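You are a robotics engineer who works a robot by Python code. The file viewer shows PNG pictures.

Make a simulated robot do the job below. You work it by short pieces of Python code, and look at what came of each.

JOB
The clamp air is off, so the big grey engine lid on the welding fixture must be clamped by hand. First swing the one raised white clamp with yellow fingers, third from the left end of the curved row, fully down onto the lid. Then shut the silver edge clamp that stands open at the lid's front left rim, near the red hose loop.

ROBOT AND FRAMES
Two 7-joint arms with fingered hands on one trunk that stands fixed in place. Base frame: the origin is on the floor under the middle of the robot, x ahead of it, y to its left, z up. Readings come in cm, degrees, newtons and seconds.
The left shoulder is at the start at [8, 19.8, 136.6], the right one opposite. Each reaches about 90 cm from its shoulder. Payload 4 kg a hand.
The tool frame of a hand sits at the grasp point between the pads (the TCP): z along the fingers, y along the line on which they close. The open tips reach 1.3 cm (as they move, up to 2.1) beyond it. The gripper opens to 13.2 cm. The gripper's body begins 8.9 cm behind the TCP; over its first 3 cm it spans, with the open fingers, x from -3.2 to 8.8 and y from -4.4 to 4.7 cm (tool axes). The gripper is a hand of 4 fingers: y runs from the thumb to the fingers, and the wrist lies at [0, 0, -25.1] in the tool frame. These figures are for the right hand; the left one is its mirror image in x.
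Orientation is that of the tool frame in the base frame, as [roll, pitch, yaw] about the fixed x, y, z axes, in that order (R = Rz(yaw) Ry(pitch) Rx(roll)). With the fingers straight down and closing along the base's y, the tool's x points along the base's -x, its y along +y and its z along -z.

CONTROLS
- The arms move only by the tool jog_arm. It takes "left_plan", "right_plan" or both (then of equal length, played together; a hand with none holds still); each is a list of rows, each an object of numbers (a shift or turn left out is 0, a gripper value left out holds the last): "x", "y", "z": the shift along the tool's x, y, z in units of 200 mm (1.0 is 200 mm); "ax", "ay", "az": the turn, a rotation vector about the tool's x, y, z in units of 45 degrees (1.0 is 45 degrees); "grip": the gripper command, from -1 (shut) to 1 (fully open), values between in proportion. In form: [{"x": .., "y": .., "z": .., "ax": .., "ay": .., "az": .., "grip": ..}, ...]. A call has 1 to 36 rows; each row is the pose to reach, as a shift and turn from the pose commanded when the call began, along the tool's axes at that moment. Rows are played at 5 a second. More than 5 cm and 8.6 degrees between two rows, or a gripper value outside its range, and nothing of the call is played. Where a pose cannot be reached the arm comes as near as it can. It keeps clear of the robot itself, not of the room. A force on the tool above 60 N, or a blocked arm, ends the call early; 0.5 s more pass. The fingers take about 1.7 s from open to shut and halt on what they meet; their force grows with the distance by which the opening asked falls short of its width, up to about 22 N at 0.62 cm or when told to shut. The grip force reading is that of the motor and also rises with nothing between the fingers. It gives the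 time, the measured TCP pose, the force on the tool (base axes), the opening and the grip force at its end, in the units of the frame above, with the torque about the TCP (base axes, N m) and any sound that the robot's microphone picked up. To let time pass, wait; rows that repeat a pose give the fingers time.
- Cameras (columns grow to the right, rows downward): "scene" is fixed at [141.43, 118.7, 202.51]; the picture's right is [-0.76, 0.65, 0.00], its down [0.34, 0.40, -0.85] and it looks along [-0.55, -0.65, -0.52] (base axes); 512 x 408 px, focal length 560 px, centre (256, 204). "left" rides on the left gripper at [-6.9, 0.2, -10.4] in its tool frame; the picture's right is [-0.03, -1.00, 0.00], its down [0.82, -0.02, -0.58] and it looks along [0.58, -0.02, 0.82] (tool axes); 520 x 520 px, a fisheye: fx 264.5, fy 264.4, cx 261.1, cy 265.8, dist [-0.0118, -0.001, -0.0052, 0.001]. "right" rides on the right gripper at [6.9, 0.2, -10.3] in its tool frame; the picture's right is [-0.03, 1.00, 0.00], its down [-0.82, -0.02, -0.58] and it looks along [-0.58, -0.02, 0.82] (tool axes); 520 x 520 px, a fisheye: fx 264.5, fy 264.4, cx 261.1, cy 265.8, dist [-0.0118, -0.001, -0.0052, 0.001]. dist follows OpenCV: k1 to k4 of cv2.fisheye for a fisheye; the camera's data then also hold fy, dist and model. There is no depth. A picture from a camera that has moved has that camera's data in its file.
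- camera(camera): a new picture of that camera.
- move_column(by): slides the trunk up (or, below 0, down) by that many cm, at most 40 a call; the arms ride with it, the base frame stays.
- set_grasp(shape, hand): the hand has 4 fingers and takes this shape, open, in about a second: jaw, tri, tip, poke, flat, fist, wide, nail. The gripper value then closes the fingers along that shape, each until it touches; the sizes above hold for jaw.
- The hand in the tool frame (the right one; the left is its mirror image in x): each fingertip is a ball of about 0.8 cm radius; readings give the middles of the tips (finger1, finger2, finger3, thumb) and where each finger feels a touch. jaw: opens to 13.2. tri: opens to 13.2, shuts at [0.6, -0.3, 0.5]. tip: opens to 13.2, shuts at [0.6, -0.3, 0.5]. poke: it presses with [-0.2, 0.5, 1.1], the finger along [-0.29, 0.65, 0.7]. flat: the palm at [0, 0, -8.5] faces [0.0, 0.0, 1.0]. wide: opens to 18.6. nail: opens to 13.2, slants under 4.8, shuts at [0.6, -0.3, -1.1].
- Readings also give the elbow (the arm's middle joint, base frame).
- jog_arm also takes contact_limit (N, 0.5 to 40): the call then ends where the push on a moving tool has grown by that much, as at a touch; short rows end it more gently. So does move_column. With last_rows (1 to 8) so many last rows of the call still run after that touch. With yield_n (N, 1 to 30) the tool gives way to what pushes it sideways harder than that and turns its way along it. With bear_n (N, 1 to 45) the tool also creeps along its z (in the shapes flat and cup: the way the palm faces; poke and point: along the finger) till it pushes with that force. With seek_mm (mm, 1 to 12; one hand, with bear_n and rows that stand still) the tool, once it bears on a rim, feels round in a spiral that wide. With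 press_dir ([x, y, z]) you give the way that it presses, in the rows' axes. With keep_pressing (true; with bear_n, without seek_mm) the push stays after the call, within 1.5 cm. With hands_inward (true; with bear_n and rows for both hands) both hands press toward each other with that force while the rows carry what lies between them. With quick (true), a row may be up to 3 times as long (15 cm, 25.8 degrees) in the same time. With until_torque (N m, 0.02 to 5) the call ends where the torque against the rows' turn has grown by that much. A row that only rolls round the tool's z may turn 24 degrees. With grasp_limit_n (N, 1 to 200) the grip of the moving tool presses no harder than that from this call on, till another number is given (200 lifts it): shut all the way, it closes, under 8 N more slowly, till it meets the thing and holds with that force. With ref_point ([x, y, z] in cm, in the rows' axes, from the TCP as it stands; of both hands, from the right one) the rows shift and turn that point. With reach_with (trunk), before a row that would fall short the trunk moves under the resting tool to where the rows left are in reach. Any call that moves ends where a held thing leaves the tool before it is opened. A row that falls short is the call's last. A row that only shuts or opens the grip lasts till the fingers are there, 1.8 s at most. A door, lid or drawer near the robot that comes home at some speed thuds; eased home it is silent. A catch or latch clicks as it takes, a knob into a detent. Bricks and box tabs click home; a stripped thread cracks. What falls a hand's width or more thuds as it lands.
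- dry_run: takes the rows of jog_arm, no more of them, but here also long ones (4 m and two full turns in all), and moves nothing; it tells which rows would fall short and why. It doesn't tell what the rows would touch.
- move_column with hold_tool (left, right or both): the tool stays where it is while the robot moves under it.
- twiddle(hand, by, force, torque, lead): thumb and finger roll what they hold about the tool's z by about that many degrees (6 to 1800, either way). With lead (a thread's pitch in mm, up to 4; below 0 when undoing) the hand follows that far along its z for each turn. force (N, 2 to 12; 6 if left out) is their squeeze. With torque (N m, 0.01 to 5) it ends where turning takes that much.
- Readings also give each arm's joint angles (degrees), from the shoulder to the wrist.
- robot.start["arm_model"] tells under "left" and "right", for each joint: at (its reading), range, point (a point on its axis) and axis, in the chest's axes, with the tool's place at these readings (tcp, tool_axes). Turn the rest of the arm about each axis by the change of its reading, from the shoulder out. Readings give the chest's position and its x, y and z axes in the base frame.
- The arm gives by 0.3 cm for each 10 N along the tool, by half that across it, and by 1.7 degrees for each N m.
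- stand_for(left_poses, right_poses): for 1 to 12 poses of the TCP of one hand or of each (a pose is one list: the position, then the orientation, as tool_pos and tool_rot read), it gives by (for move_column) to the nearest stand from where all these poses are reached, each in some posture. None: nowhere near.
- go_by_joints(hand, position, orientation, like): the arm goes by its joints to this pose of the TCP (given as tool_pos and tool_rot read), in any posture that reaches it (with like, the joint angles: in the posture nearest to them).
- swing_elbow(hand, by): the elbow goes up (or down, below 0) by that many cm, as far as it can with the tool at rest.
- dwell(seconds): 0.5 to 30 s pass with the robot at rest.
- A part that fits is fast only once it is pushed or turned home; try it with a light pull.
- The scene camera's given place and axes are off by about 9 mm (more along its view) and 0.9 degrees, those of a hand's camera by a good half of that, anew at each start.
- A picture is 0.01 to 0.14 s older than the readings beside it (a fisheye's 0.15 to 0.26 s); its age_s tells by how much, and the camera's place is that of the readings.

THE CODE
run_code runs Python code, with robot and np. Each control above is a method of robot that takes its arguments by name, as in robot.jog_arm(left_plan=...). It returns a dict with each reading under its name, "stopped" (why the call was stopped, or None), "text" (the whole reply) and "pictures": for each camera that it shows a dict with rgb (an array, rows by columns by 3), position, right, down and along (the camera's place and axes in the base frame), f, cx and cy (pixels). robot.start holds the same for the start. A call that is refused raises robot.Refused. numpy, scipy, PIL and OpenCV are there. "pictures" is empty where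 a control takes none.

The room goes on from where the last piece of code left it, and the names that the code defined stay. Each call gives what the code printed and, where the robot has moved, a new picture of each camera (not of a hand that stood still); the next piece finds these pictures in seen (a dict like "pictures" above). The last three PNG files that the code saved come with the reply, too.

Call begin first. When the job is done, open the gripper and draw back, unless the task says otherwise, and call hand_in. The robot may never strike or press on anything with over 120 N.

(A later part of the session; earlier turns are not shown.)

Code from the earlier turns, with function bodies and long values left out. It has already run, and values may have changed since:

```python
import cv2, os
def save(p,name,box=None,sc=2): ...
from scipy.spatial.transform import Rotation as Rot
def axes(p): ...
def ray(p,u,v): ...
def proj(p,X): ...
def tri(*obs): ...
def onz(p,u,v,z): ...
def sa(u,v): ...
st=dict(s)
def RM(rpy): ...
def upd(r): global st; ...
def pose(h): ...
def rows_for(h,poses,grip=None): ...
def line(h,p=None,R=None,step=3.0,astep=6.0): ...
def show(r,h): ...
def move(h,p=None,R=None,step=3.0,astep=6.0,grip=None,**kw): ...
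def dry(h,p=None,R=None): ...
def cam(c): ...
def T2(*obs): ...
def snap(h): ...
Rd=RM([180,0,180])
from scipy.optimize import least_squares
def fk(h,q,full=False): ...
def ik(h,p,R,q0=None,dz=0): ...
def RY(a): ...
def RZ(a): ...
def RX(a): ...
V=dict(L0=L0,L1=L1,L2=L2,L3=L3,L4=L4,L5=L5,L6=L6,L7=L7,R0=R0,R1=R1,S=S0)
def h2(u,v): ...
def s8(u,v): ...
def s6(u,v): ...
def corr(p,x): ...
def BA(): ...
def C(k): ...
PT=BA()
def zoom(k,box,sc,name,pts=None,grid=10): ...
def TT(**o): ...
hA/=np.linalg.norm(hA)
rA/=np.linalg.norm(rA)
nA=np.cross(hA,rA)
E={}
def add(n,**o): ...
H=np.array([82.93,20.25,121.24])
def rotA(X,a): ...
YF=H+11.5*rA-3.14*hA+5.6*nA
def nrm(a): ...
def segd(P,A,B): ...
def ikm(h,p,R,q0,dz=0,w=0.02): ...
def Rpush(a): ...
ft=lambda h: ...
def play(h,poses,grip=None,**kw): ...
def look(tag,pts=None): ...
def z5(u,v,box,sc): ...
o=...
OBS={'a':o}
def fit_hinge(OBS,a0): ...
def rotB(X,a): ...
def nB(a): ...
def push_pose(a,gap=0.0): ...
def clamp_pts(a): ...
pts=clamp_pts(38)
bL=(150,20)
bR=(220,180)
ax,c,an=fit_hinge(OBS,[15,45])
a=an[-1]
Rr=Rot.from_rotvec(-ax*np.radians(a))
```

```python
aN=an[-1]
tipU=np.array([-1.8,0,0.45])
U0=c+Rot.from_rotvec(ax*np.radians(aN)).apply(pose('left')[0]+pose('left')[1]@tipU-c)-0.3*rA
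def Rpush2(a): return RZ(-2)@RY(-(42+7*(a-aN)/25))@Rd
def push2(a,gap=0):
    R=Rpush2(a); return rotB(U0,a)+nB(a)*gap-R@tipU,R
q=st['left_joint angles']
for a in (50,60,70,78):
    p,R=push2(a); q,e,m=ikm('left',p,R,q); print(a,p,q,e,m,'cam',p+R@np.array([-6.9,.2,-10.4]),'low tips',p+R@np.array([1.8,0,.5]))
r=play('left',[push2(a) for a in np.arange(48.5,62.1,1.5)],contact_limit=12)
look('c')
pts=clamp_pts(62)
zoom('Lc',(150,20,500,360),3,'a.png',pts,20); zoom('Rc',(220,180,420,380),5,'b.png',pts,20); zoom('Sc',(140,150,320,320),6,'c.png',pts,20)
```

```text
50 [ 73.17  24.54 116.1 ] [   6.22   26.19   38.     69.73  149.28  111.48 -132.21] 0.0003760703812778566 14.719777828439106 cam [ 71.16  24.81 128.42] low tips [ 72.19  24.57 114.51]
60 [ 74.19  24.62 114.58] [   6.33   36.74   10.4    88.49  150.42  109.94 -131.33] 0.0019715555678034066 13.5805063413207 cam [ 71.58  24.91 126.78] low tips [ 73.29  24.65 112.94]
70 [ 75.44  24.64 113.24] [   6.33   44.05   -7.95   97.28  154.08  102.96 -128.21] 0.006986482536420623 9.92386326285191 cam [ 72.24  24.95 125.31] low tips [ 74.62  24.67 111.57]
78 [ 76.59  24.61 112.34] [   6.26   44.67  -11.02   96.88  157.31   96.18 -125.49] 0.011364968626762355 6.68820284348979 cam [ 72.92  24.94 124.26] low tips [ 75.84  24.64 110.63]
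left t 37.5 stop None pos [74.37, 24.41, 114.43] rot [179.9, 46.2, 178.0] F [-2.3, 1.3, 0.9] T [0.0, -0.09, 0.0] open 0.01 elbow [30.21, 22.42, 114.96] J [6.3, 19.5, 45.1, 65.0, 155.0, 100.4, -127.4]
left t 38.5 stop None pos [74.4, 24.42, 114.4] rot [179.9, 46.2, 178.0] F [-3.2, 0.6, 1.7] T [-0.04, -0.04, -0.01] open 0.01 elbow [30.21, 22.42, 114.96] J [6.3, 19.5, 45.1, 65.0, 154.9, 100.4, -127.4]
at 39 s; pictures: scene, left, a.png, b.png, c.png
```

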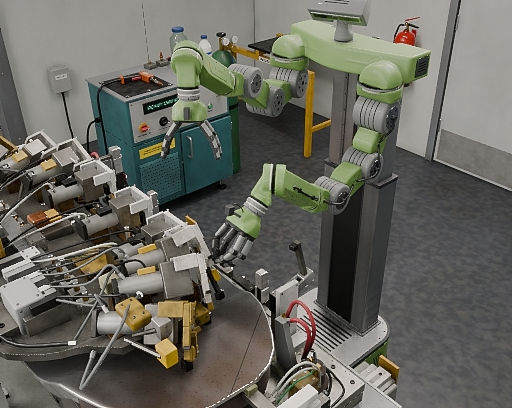

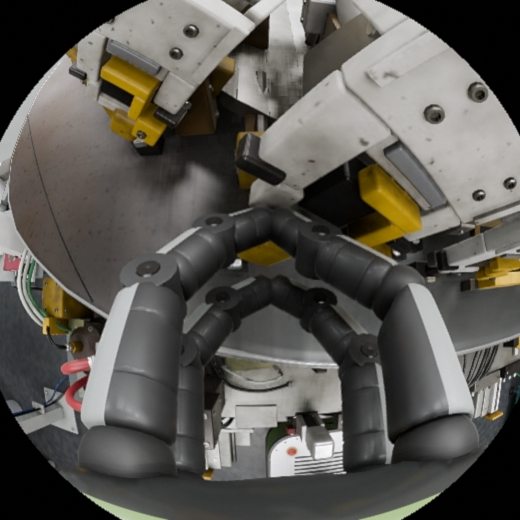

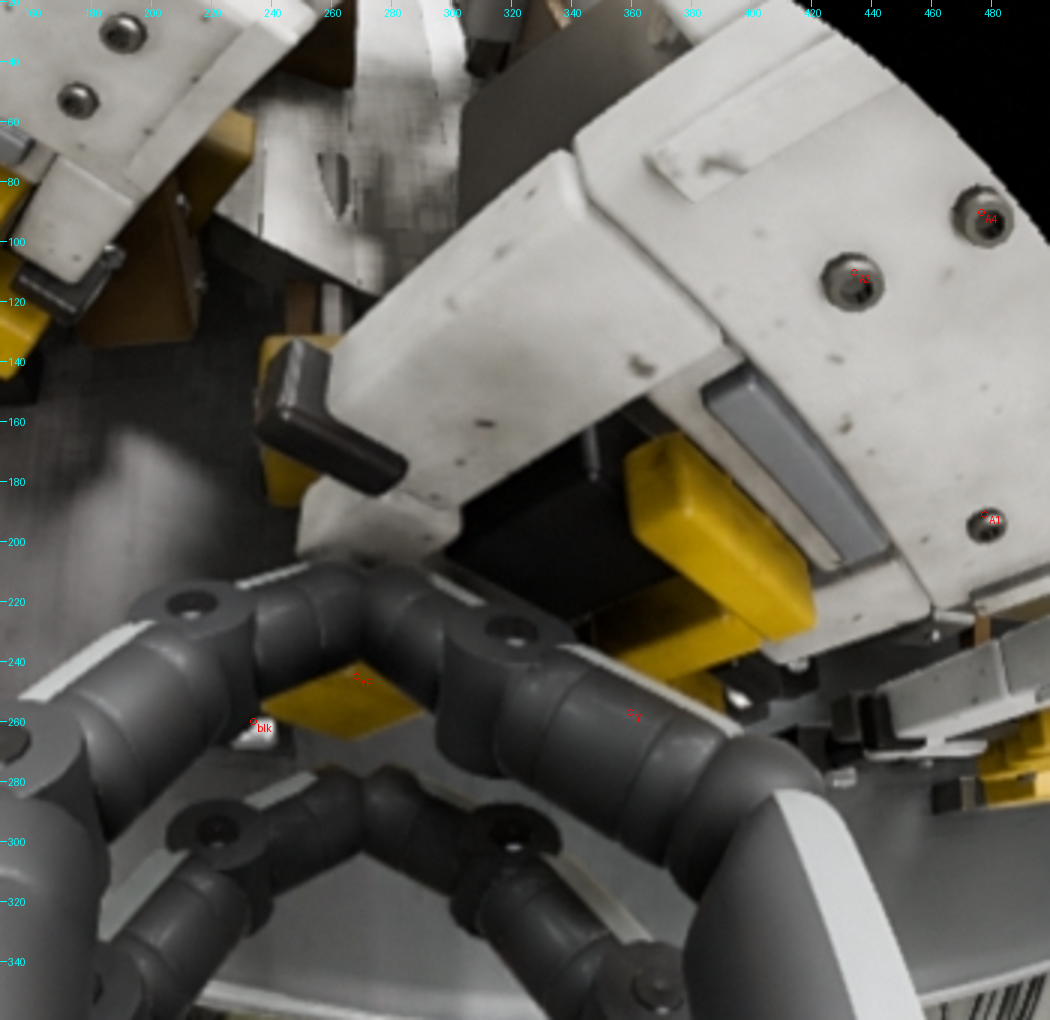

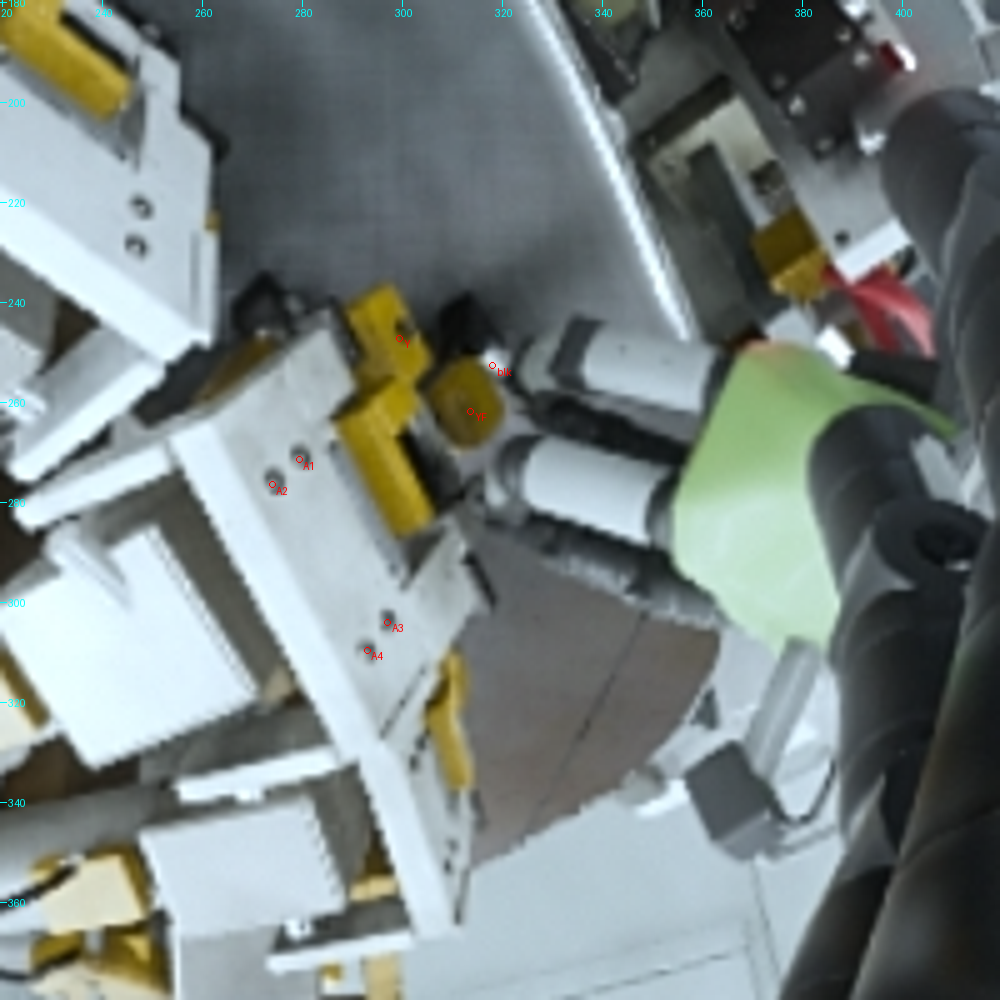

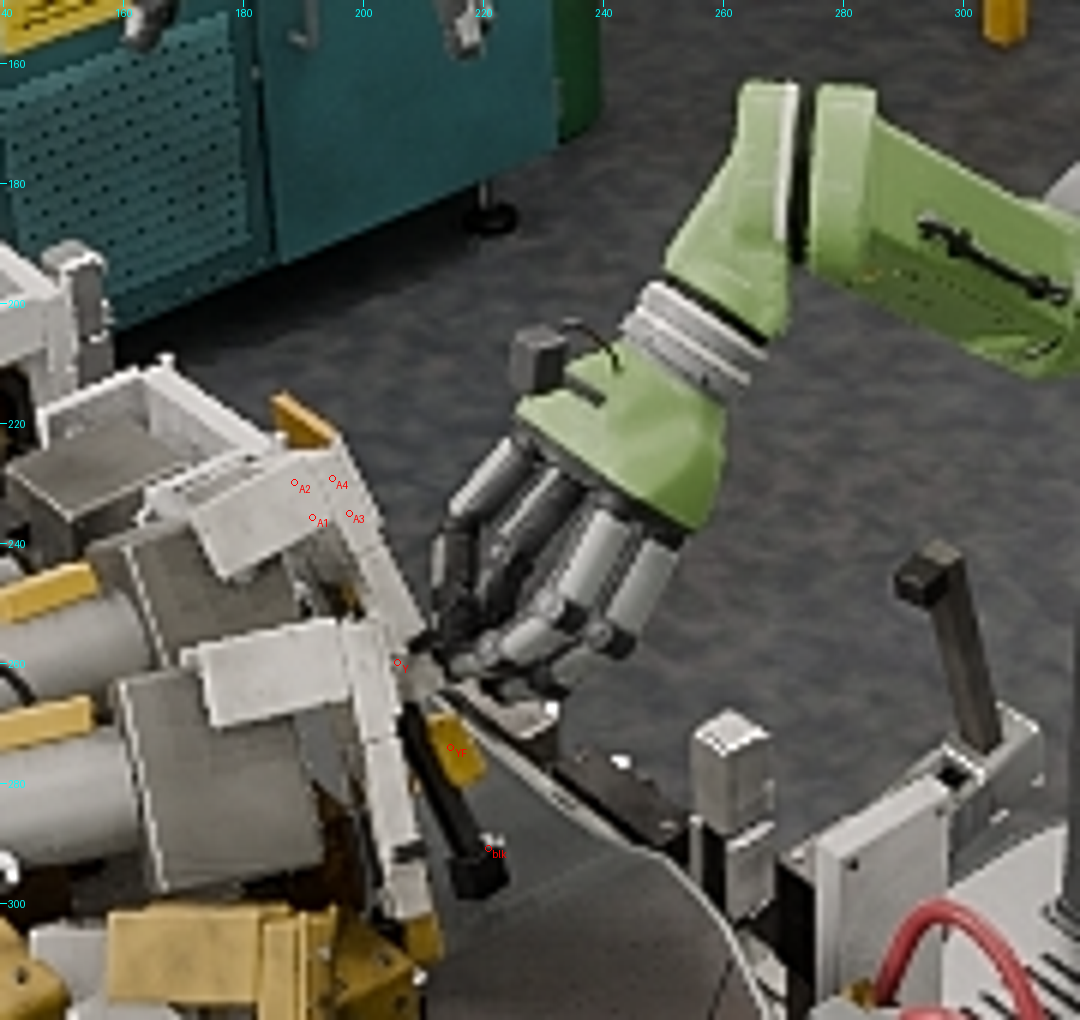

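```python
r=play('left',[push2(a) for a in np.arange(63,78.1,1.0)],contact_limit=12)
look('d')
def est_a():
    x=pose('left')[0]+pose('left')[1]@tipU
    aa=np.arange(40,100,.1); return aa[np.argmin([np.linalg.norm(rotB(U0,a)-x) for a in aa])]
a=est_a(); print(a,st['left_mean force'])
pts=clamp_pts(a)
zoom('Ld',(150,20,500,360),3,'a.png',pts,20); zoom('Rd',(220,180,420,380),5,'b.png',pts,20); zoom('Sd',(140,150,320,320),6,'c.png',pts,20)
```

```text
left t 41.9 stop stopped in row 14 (left hand): the force on the tool changed by as much as was asked; the commanded pose now lies on the row's line, as far along as the tool got pos [75.59, 24.79, 112.86] rot [-179.8, 50.1, 178.1] F [-7.0, 1.5, -0.8] T [-0.02, -0.04, -0.01] open 0.01 elbow [29.56, 22.33, 113.99] J [6.7, 18.7, 41.4, 66.2, 159.9, 91.4, -124.4]
   ['heard: click', "stopped in row 14 (left hand): the force on the tool changed by as much as was asked; the commanded pose now lies on the row's line, as far along as the tool got"]
left t 42.9 stop None pos [75.59, 24.79, 112.86] rot [-179.9, 50.1, 178.0] F [-7.8, 0.9, 0.1] T [-0.01, -0.06, -0.01] open 0.01 elbow [29.84, 22.11, 113.76] J [6.7, 18.8, 41.4, 66.2, 159.9, 91.4, -124.4]
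71.80000000000045 [-7.94, 0.7, 0.33]
at 43 s; pictures: scene, left, a.png, b.png, c.png
```

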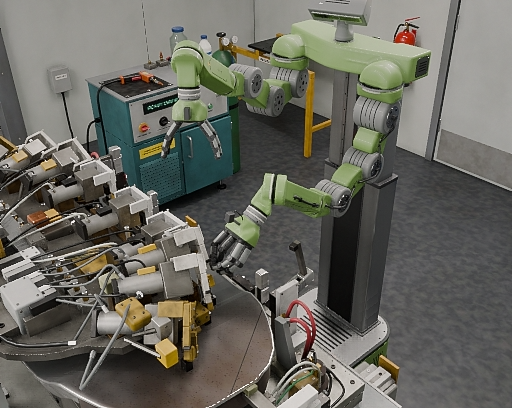

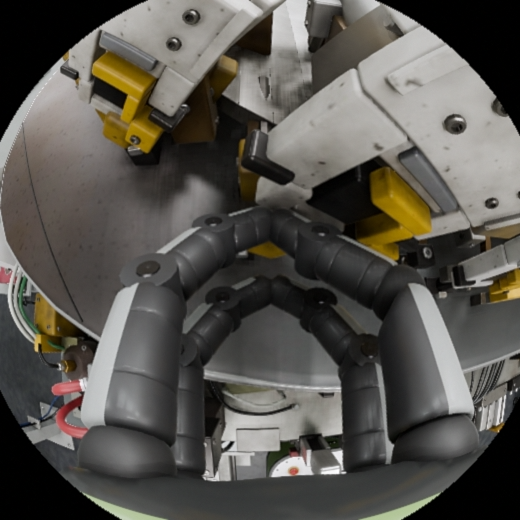

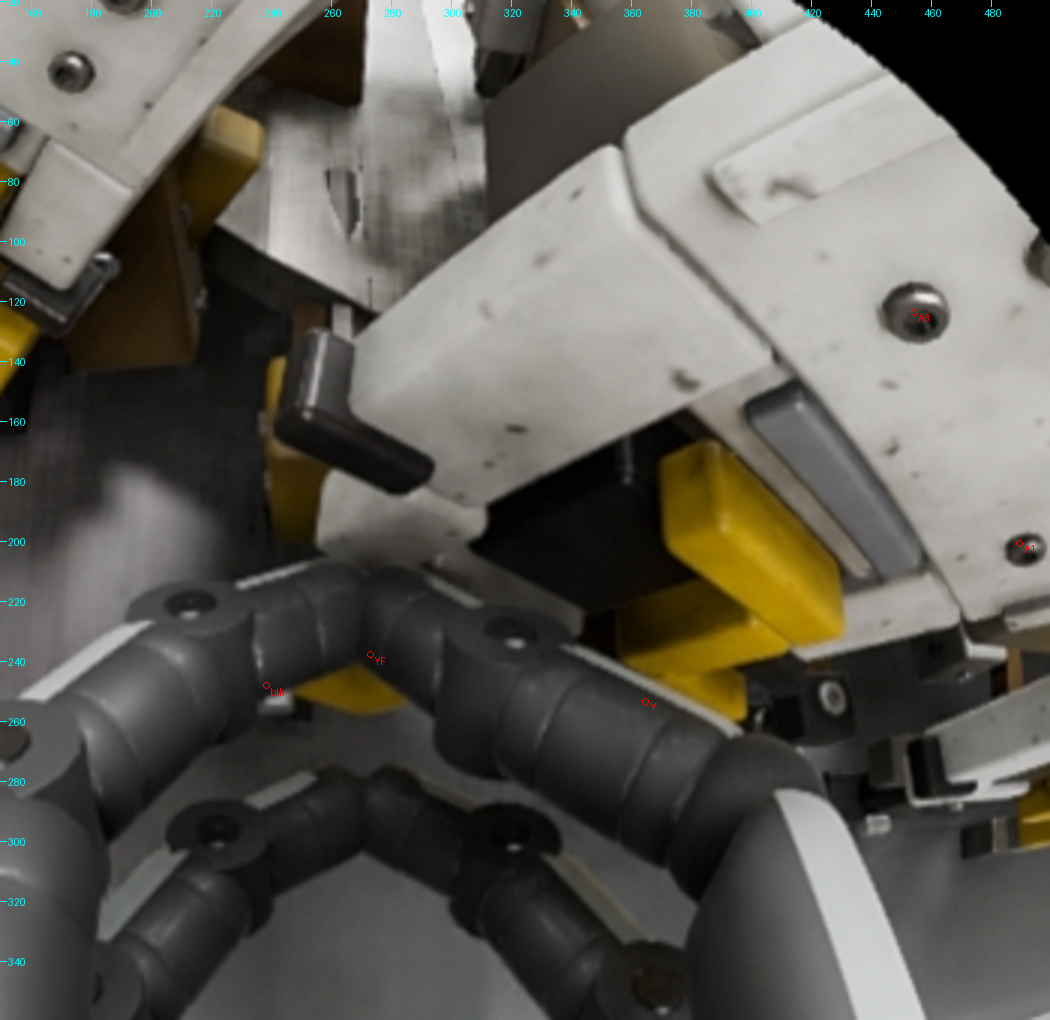

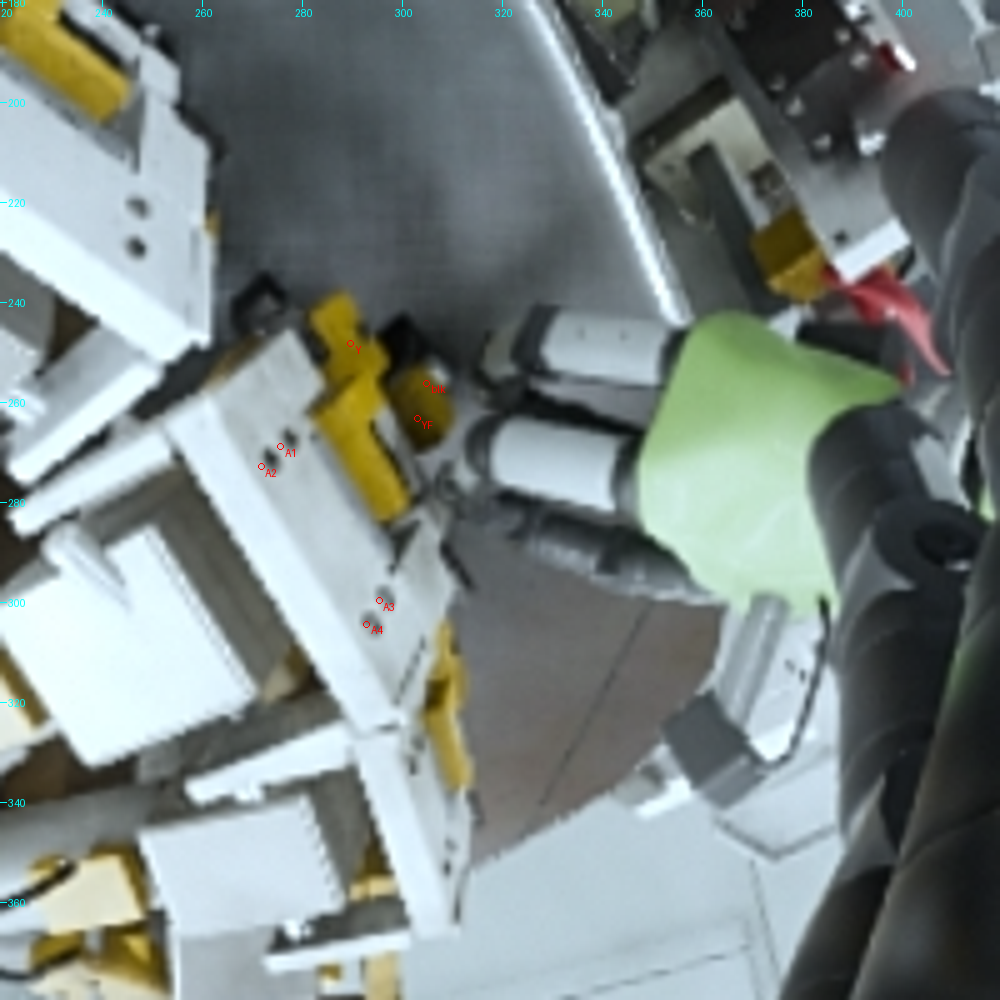

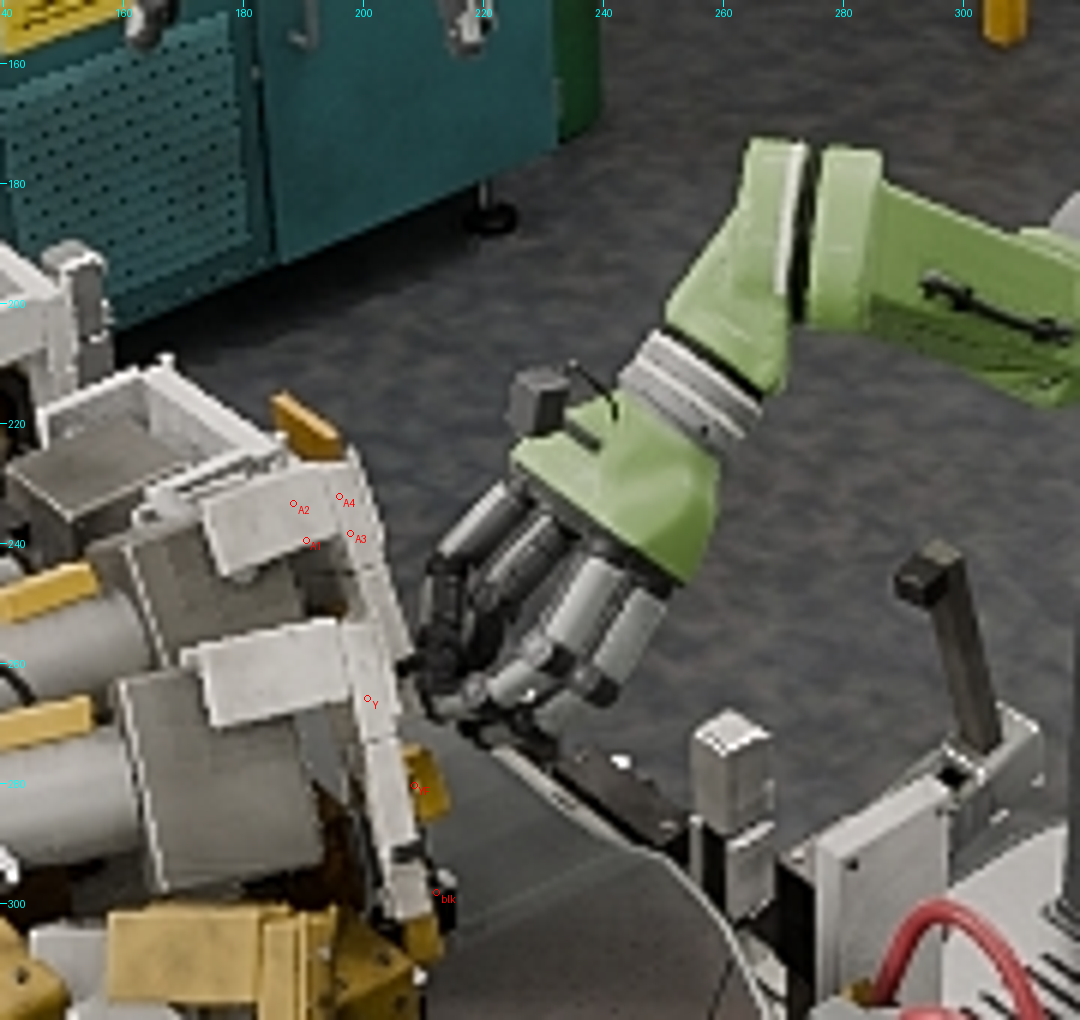

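```python
p,R=pose('left')
r=play('left',[(p+np.array([1,-.1,-.05])*d,R) for d in np.arange(.1,.81,.1)],contact_limit=10)
V['Re']=snap('right'); print(st['left_mean force'],pose('left')[0])
p,R=pose('left')
r=play('left',[(p+np.array([-1,.05,.3])*d,R) for d in (0.4,0.8,1.5,2.5,4)])
look('f')
def flow(a,b,box):
    A=cv2.cvtColor(V[a]['rgb'],cv2.COLOR_RGB2GRAY)[box[1]:box[3],box[0]:box[2]].astype(np.float32)
    B=cv2.cvtColor(V[b]['rgb'],cv2.COLOR_RGB2GRAY)[box[1]:box[3],box[0]:box[2]].astype(np.float32)
    W=np.eye(2,3,dtype=np.float32); _,W=cv2.findTransformECC(A,B,W,cv2.MOTION_TRANSLATION); return W[:,2]
for k in ('Re','Rf'): print(k,flow('Rd',k,(270,235,300,290)),flow('Rd',k,(225,200,262,250)))
pts=clamp_pts(70)
zoom('Lf',(100,20,500,400),2.7,'a.png',pts,20); zoom('Rf',(220,180,420,380),5,'b.png',pts,20); zoom('Sf',(140,150,320,320),6,'c.png',None,20)
```

```text
left t 44.5 stop stopped in row 6 (left hand): the force on the tool changed by as much as was asked; the commanded pose now lies on the row's line, as far along as the tool got pos [75.58, 24.74, 112.85] rot [-179.9, 50.1, 178.0] F [-7.5, 1.2, -0.4] T [-0.03, -0.05, 0.02] open 0.01 elbow [29.3, 22.36, 113.98] J [6.7, 18.6, 41.4, 66.3, 159.8, 91.4, -124.3]
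   ["stopped in row 6 (left hand): the force on the tool changed by as much as was asked; the commanded pose now lies on the row's line, as far along as the tool got"]
[-7.58, 0.61, 0.37] [ 75.58  24.74 112.85]
left t 46.6 stop None pos [71.61, 24.74, 114.14] rot [-179.9, 49.9, 177.9] F [-0.5, -0.9, -0.2] T [-0.02, -0.01, 0.01] open 0.01 elbow [26.96, 22.26, 112.67] J [7.4, 10.9, 47.2, 73.7, 157.1, 98.8, -127.3]
left t 47.6 stop None pos [71.64, 24.72, 114.12] rot [-179.8, 49.9, 177.9] F [0.0, -0.5, -0.6] T [0.02, 0.01, -0.04] open 0.01 elbow [26.96, 22.26, 112.67] J [7.4, 10.9, 47.2, 73.7, 157.0, 98.8, -127.3]
Re [-0.08  0.04] [-0.12  0.08]
Rf [ 0.67 -0.24] [ 0.63 -0.33]
at 48 s; pictures: scene, left, a.png, b.png, c.png
```

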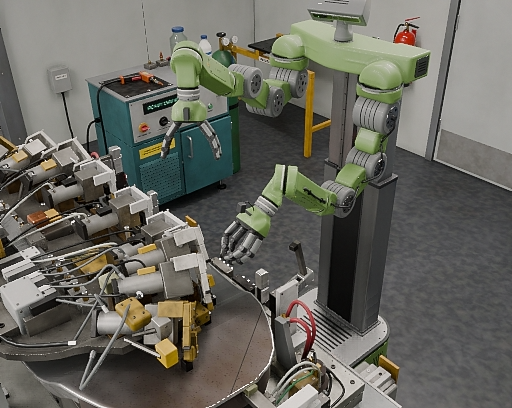

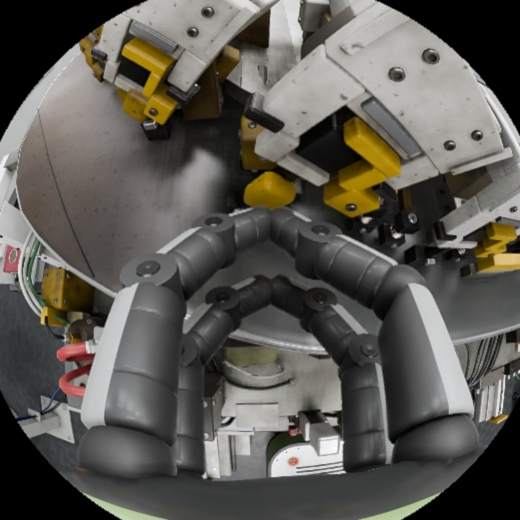

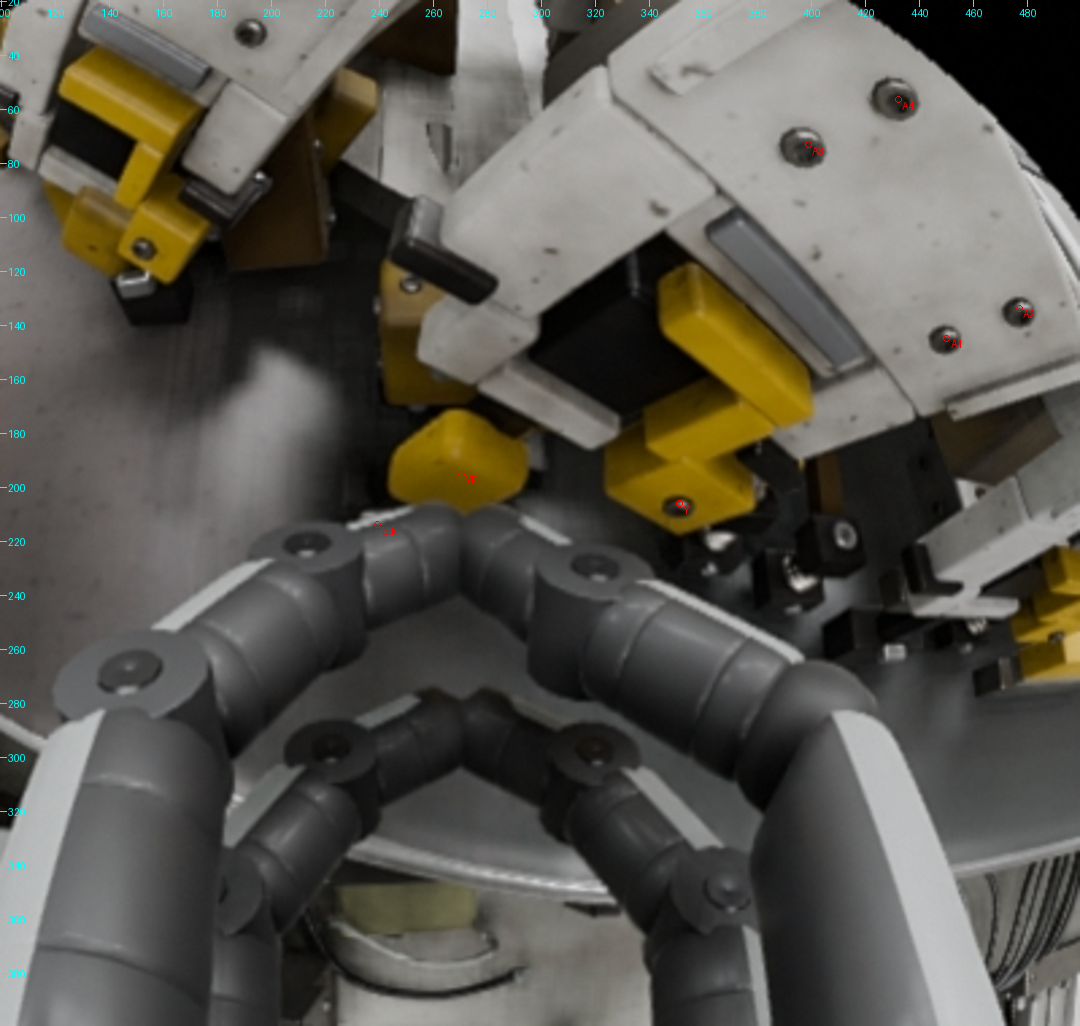

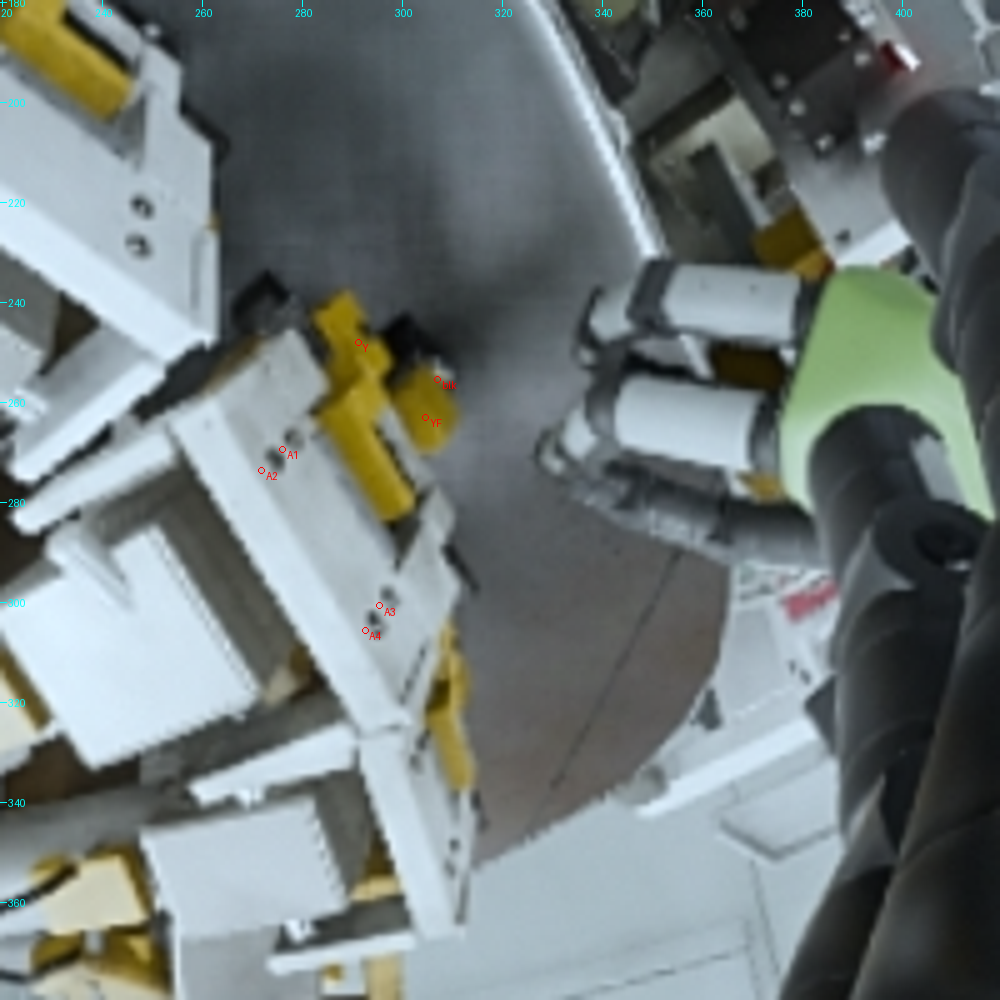

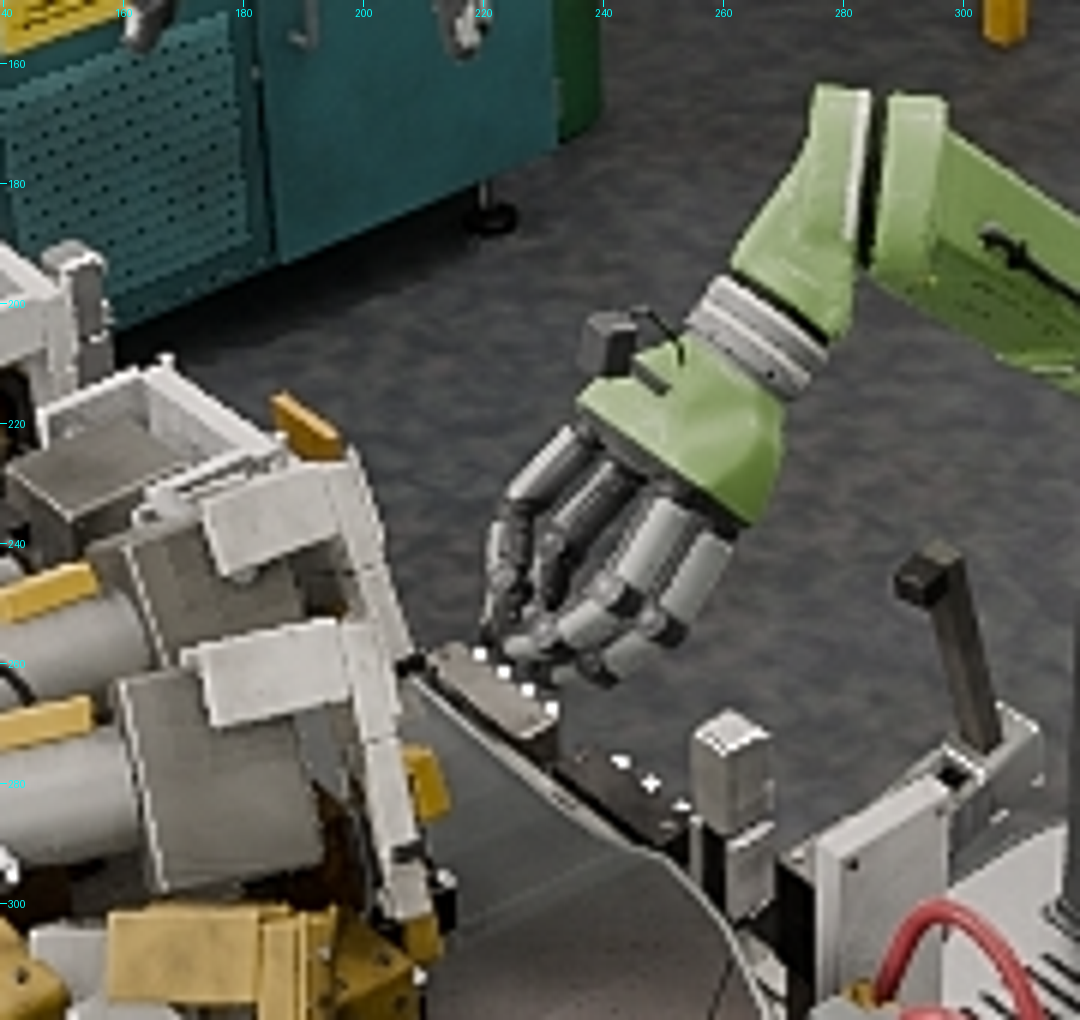

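```python
r=move('left',[68,25,126],RY(-35)@Rd,step=2,contact_limit=10)
q=st['left_joint angles']
for pit in (20,30,40):
    for p in ([52,34.3,126],[52,34.3,115],[62,34.3,115],[69,34.3,108]):
        qq,e,m=ikm('left',np.array(p,float),RY(-pit)@Rd,q,0); _,_,pts=fk('left',qq,True); print(pit,p,qq,round(e,2),round(m),pts[3])
for pp,RR in [([60,8,128],RZ(85)@RY(-20)@Rd),([62,8,130],RZ(85)@RY(-15)@Rd)]:
    print(ikm('right',np.array(pp),RR,st['right_joint angles'])); dry('right',pp,RR)
```

```text
left t 53.0 stop None pos [68.1, 25.35, 126.02] rot [179.8, 35.1, 180.0] F [0.5, 0.4, 0.2] T [-0.01, -0.03, -0.01] open 0.01 elbow [32.27, 22.48, 124.72] J [6.7, 27.0, 65.5, 50.6, 131.3, 138.0, -146.8]
20 [52, 34.3, 126] [  21.28    9.15   95.     35.76  119.66  159.01 -172.  ] 5.06 0 [ 24.68  26.4  126.02]
20 [52, 34.3, 115] [  22.11  -11.47   95.     49.89  124.12  152.59 -171.48] 0.04 0 [ 20.58  25.02 120.23]
20 [62, 34.3, 115] [  17.6    16.03   76.18   34.84  133.78  137.92 -157.13] 0.0 15 [ 28.12  26.28 123.11]
20 [69, 34.3, 108] [  15.38   31.45   45.31   41.52  142.77  122.72 -146.16] 0.0 21 [ 32.84  26.72 120.33]
30 [52, 34.3, 126] [  24.3    -3.73   95.     56.51  125.21  158.24 -172.  ] 2.29 0 [ 22.07  26.27 122.22]
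30 [52, 34.3, 115] [  24.58  -16.45   84.36   71.53  135.28  144.77 -164.46] 0.01 8 [ 18.9   24.9  115.91]
30 [62, 34.3, 115] [  19.16    9.87   65.1    60.4   139.11  135.53 -154.66] 0.0 17 [ 26.76  26.42 117.58]
30 [69, 34.3, 108] [  16.57   23.22   41.74   58.95  149.19  116.64 -142.77] 0.0 15 [ 30.23  26.5  115.73]
40 [52, 34.3, 126] [  27.29   -9.89   92.33   70.08  134.89  152.6  -167.46] 0.03 3 [ 20.49  26.37 119.81]
40 [52, 34.3, 115] [  27.3   -16.92   69.79   91.17  147.14  135.56 -157.08] 0.0 15 [ 17.33  24.74 111.67]
40 [62, 34.3, 115] [  20.83    5.21   56.47   77.59  149.07  125.85 -148.04] 0.0 15 [ 24.68  26.25 113.48]
40 [69, 34.3, 108] [  17.8    34.24    1.32   96.35  153.63  114.18 -140.87] 0.01 10 [ 28.93  26.61 109.55]
(array([-20.37,  58.64,  56.54,  10.63, 133.7 , 155.29, -30.63]), np.float64(0.012645183620321361), np.float64(8.627901753721638))
every row is in reach
right fingertips at the last pose, as now bent (base frame): [[52.5, 7.2, 127.0], [52.8, 10.5, 128.2], [67.5, 9.3, 128.2], [67.2, 5.9, 127.0]]
(array([-21.55,  74.62,  38.92,   9.68, 128.31, 155.57, -32.67]), np.float64(0.013751474242155719), np.float64(7.678826117057442))
every row is in reach
right fingertips at the last pose, as now bent (base frame): [[54.5, 7.1, 129.1], [54.8, 10.5, 130.1], [69.5, 9.3, 130.1], [69.2, 5.8, 129.1]]
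at 53 s; pictures: scene, left
```

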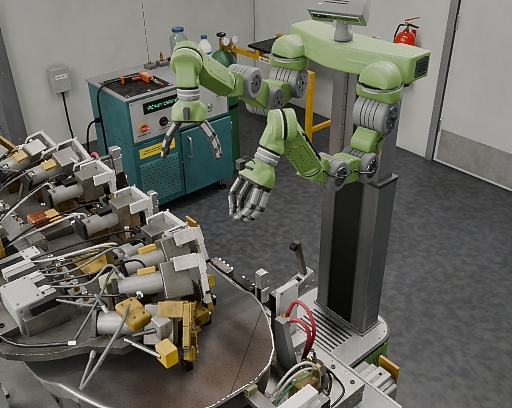

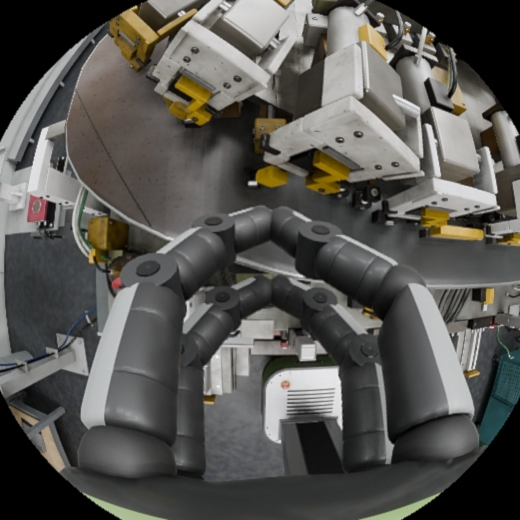

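```python
r=move('right',[60,7,128],RZ(85)@RY(-20)@Rd)
V['Rg']=snap('right')
uv=proj(C('Rg'),np.array([60,34,108.])); print(uv)
u0,v0=int(uv[0]),int(uv[1])
zoom('Rg',(u0-70,v0-60,u0+70,v0+60),8,'a.png',{k:E[k] for k in('pad fr','back r','blk front r','side end','br fr')},10)
save(V['Rg'],'b.png')
```

```text
right t 54.8 stop None pos [60.25, 7.09, 128.06] rot [-179.9, 20.0, -94.8] F [0.4, -0.1, -0.6] T [-0.01, -0.02, 0.02] open 13.21 elbow [33.53, -10.65, 136.74] J [-19.6, 57.5, 60.4, 8.7, 131.6, 157.8, -33.5]
[276.73 257.18]
at 55 s; pictures: scene, right, a.png, b.png
```

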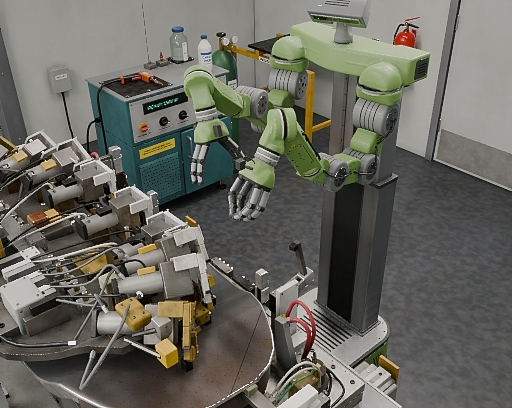

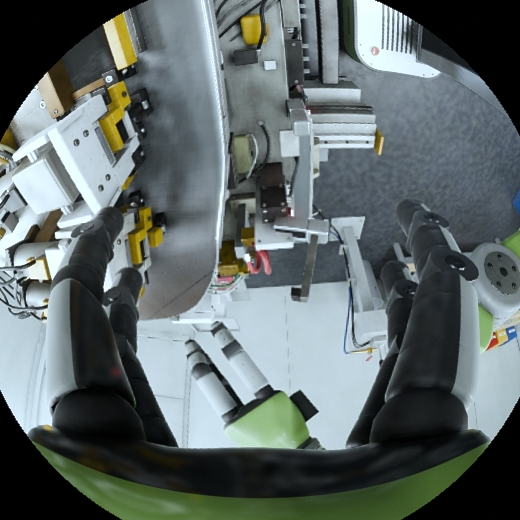

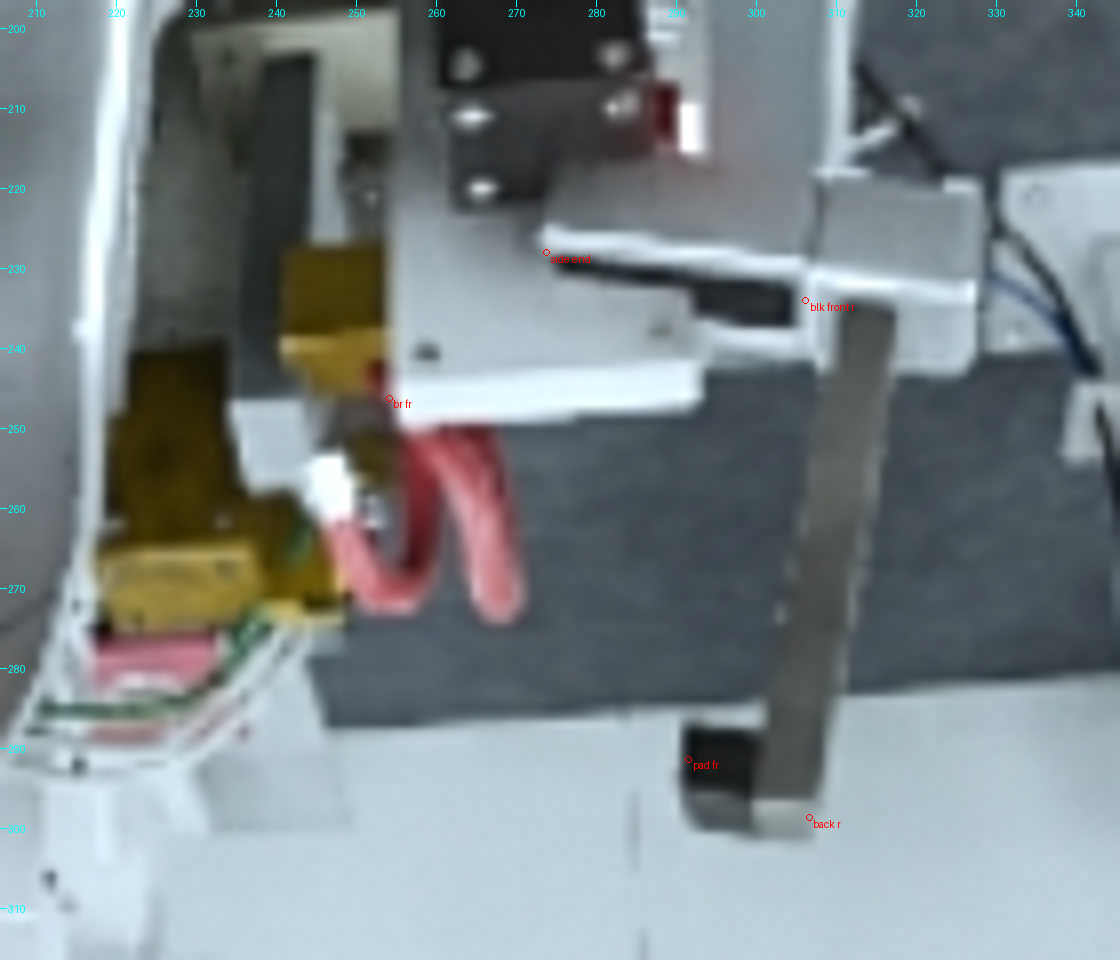

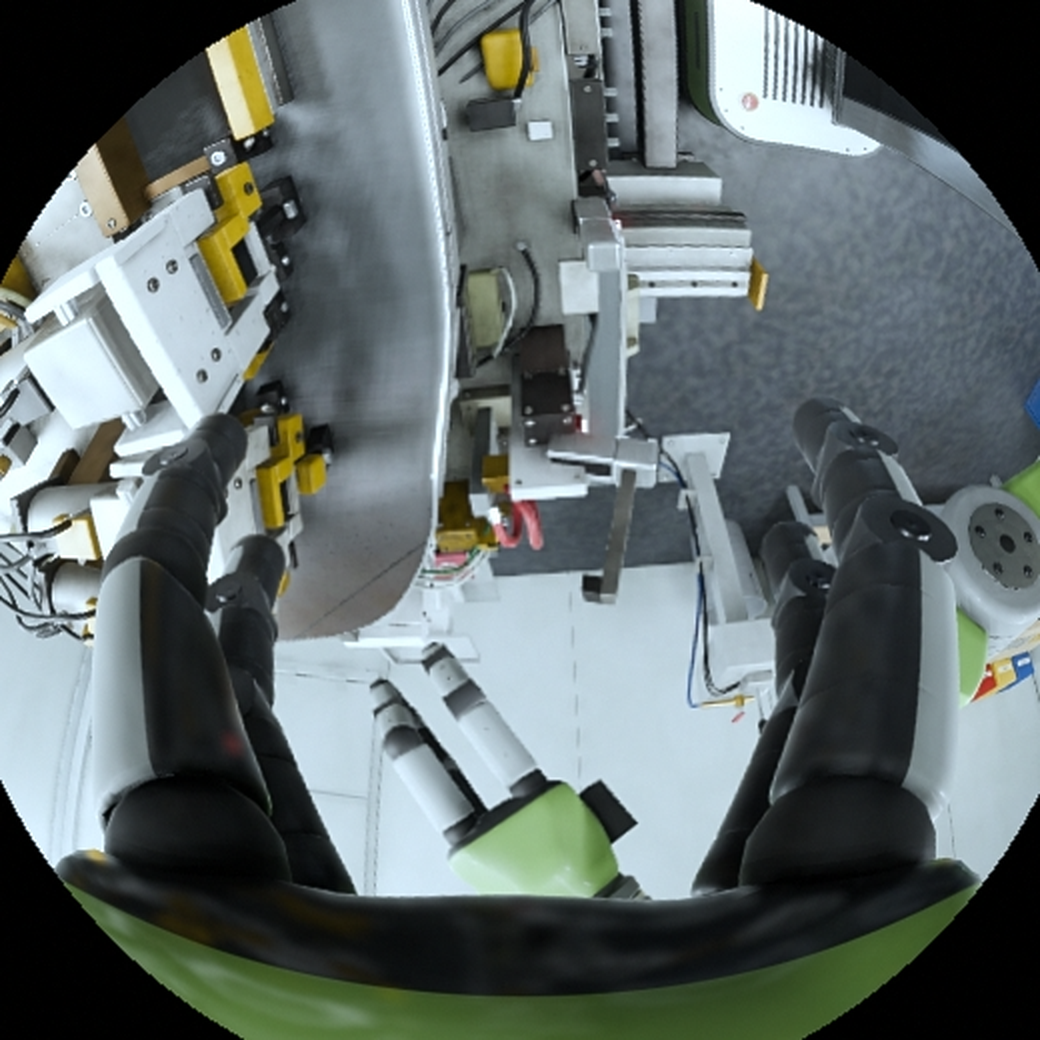

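```python
add('back r',L7=(233,368),L4=(223.5,255),L6=(291,383.5),Rg=(307.5,296.3),S=s6(402,121))
add('back l',L7=(218,368),L4=(212,255),L6=(278.5,383),Rg=(307,301),S=s6(424,134))
add('seam r',L7=(233,358),L4=(224,247),L6=(292,376.5),Rg=(299.7,296))
add('seam l',L7=(218,358),L4=(211,247.5),L6=(280,376),Rg=(299.7,301))
add('side end',L7=(243.5,315),L4=(235.5,186),L6=(288,320),Rg=(273.5,226))
add('blk front r',L7=(243,352.5),L4=(236,222),L6=(284,354),Rg=(306,230.5))
add('blk back r',L7=(242,374),L4=(237,241),Rg=(327.5,233))
def ony(k,u,v,y):
    o,d=ray(C(k),u,v); return o+d*(y-o[1])/d[1]
yb=E['back r'][1]
for n,uv in dict(bar_back_root=(317.5,235.5),bar_front_root=(310,235),bar_back_top=(307.5,296.3),pad_low=(291,287),pad_up=(291,295)).items(): print(n,ony('Rg',*uv,yb))
yb=E['side end'][1]
for n,uv in dict(side_low_front=(274,217),side_top_front=(273.5,225),blk_low_back=(328,220),blk_top_back=(327.5,232)).items(): print(n,ony('Rg',*uv,yb))
for uv in [(219,200),(217.5,225),(217,240),(216.5,255)]:
    print('rim at y34.3?',uv,ony('Rg',*uv,34.3))
```

```text
back r [ 55.6   33.41 116.49] [0.12 0.12 0.08 0.12 0.19]
back l [ 55.6   34.99 116.59] [0.08 0.07 0.07 0.2  0.2 ]
seam r [ 56.74  33.42 116.25] [0.1  0.1  0.1  0.08]
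seam l [ 56.69  35.08 116.34] [0.09 0.11 0.13 0.15]
side end [ 60.12  33.09 101.47] [0.11 0.06 0.14 0.08]
blk front r [ 54.22  32.89 103.53] [0.05 0.2  0.08 0.2 ]
blk back r [ 50.64  32.93 104.27] [0.17 0.09 0.09]
bar_back_root [ 52.37  33.41 104.3 ]
bar_front_root [ 53.71  33.41 104.05]
bar_back_top [ 55.61  33.41 116.36]
pad_low [ 58.03  33.41 114.48]
pad_up [ 58.13  33.41 115.9 ]
side_low_front [59.98 33.09 99.05]
side_top_front [ 60.18  33.09 101.16]
blk_low_back [ 49.83  33.09 100.91]
blk_top_back [ 50.47  33.09 103.91]
rim at y34.3? (219, 200) [71.85 34.3  90.73]
rim at y34.3? (217.5, 225) [71.43 34.3  98.52]
rim at y34.3? (217, 240) [ 71.16  34.3  102.53]
rim at y34.3? (216.5, 255) [ 70.94  34.3  106.16]
at 55 s; pictures: none, as the robot has not moved
```

```python
HE=np.array([58.8,34.25,100.7]); B0=np.array([55.6,34.25,116.5])
def rotE(X,a): return HE+RY(a)@(np.array(X)-HE)
def dE(a): return RY(15+a)@np.array([0,0,1.])
def mE(a): return RY(15+a)@np.array([-1.,0,0])
def pushE(a,gap=0,back=2.0):
    ph=39-9*np.clip(a/75,0,1.1); R=RY(-ph)@Rd
    lead=min(0,3.6*(R[:,0]@mE(a)))
    U=rotE(B0,a)-back*dE(a)+(0.8+gap-lead)*mE(a)
    return U-R@tipU,R
q=st['left_joint angles']
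for a,g in [(0,2.5),(0,0),(20,0),(40,0),(60,0),(75,0),(82,0)]:
    p,R=pushE(a,g); q,e,m=ikm('left',p,R,q); _,_,pts=fk('left',q,True); print(a,p,q,round(e,2),round(m),pts[3],pts[4],pts[5])
pA,RA=pushE(0,2.5)
way=line('left',[54,34.3,123.5],RY(-41)@Rd,2.5)
way+=[(np.array([52,34.3,121.5]),RY(-41)@Rd),(np.array([50.7,34.3,119]),RY(-40)@Rd),(np.array([50.3,34.3,117]),RY(-40)@Rd),(pA,RA)]
print(robot.dry_run(left_plan=rows_for('left',way))['text'])
```

```text
0 [ 50.21  34.25 114.64] [  28.56  -25.87   79.84   87.57  148.87  133.43 -157.25] 0.0 15 [ 15.25  23.82 112.51] [ 23.07  28.08 117.92] [ 34.39  34.25 134.17]
0 [ 52.63  34.25 113.99] [  26.51  -19.87   75.28   85.2   149.03  131.2  -154.78] 0.0 15 [ 16.99  24.36 112.23] [ 25.03  28.37 117.49] [ 36.8   34.26 133.53]
20 [ 57.68  34.25 114.75] [  22.51   -6.73   72.7    72.75  146.    130.88 -152.67] 0.0 18 [ 21.6   25.5  114.37] [ 30.06  29.01 119.33] [ 42.69  34.26 134.93]
40 [ 62.67  34.25 113.73] [  19.54    5.56   65.69   62.78  146.33  126.38 -148.9 ] 0.0 18 [ 25.51  26.07 115.89] [ 34.48  29.26 120.09] [ 48.53  34.26 134.52]
60 [ 66.71  34.25 112.07] [  17.57   15.77   58.04   54.76  147.66  121.15 -145.35] 0.0 16 [ 28.58  26.37 117.21] [ 38.    29.35 120.49] [ 53.46  34.26 133.43]
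75 [ 69.45  34.25 109.97] [  16.41   23.34   49.46   51.22  149.05  116.76 -142.68] 0.0 15 [ 30.68  26.53 117.65] [ 40.39  29.39 120.13] [ 56.88  34.26 131.74]
82 [ 70.58  34.25 108.73] [  15.96   27.77   41.83   53.02  149.12  115.85 -142.03] 0.0 15 [ 31.76  26.65 117.26] [ 41.53  29.44 119.49] [ 58.33  34.26 130.68]
every row is in reach
left fingertips at the last pose, as now bent (base frame): [[52.1, 34.7, 115.3], [49.3, 34.5, 113.1], [49.3, 33.6, 113.1], [52.0, 33.7, 115.4]]
at 55 s; pictures: scene
```

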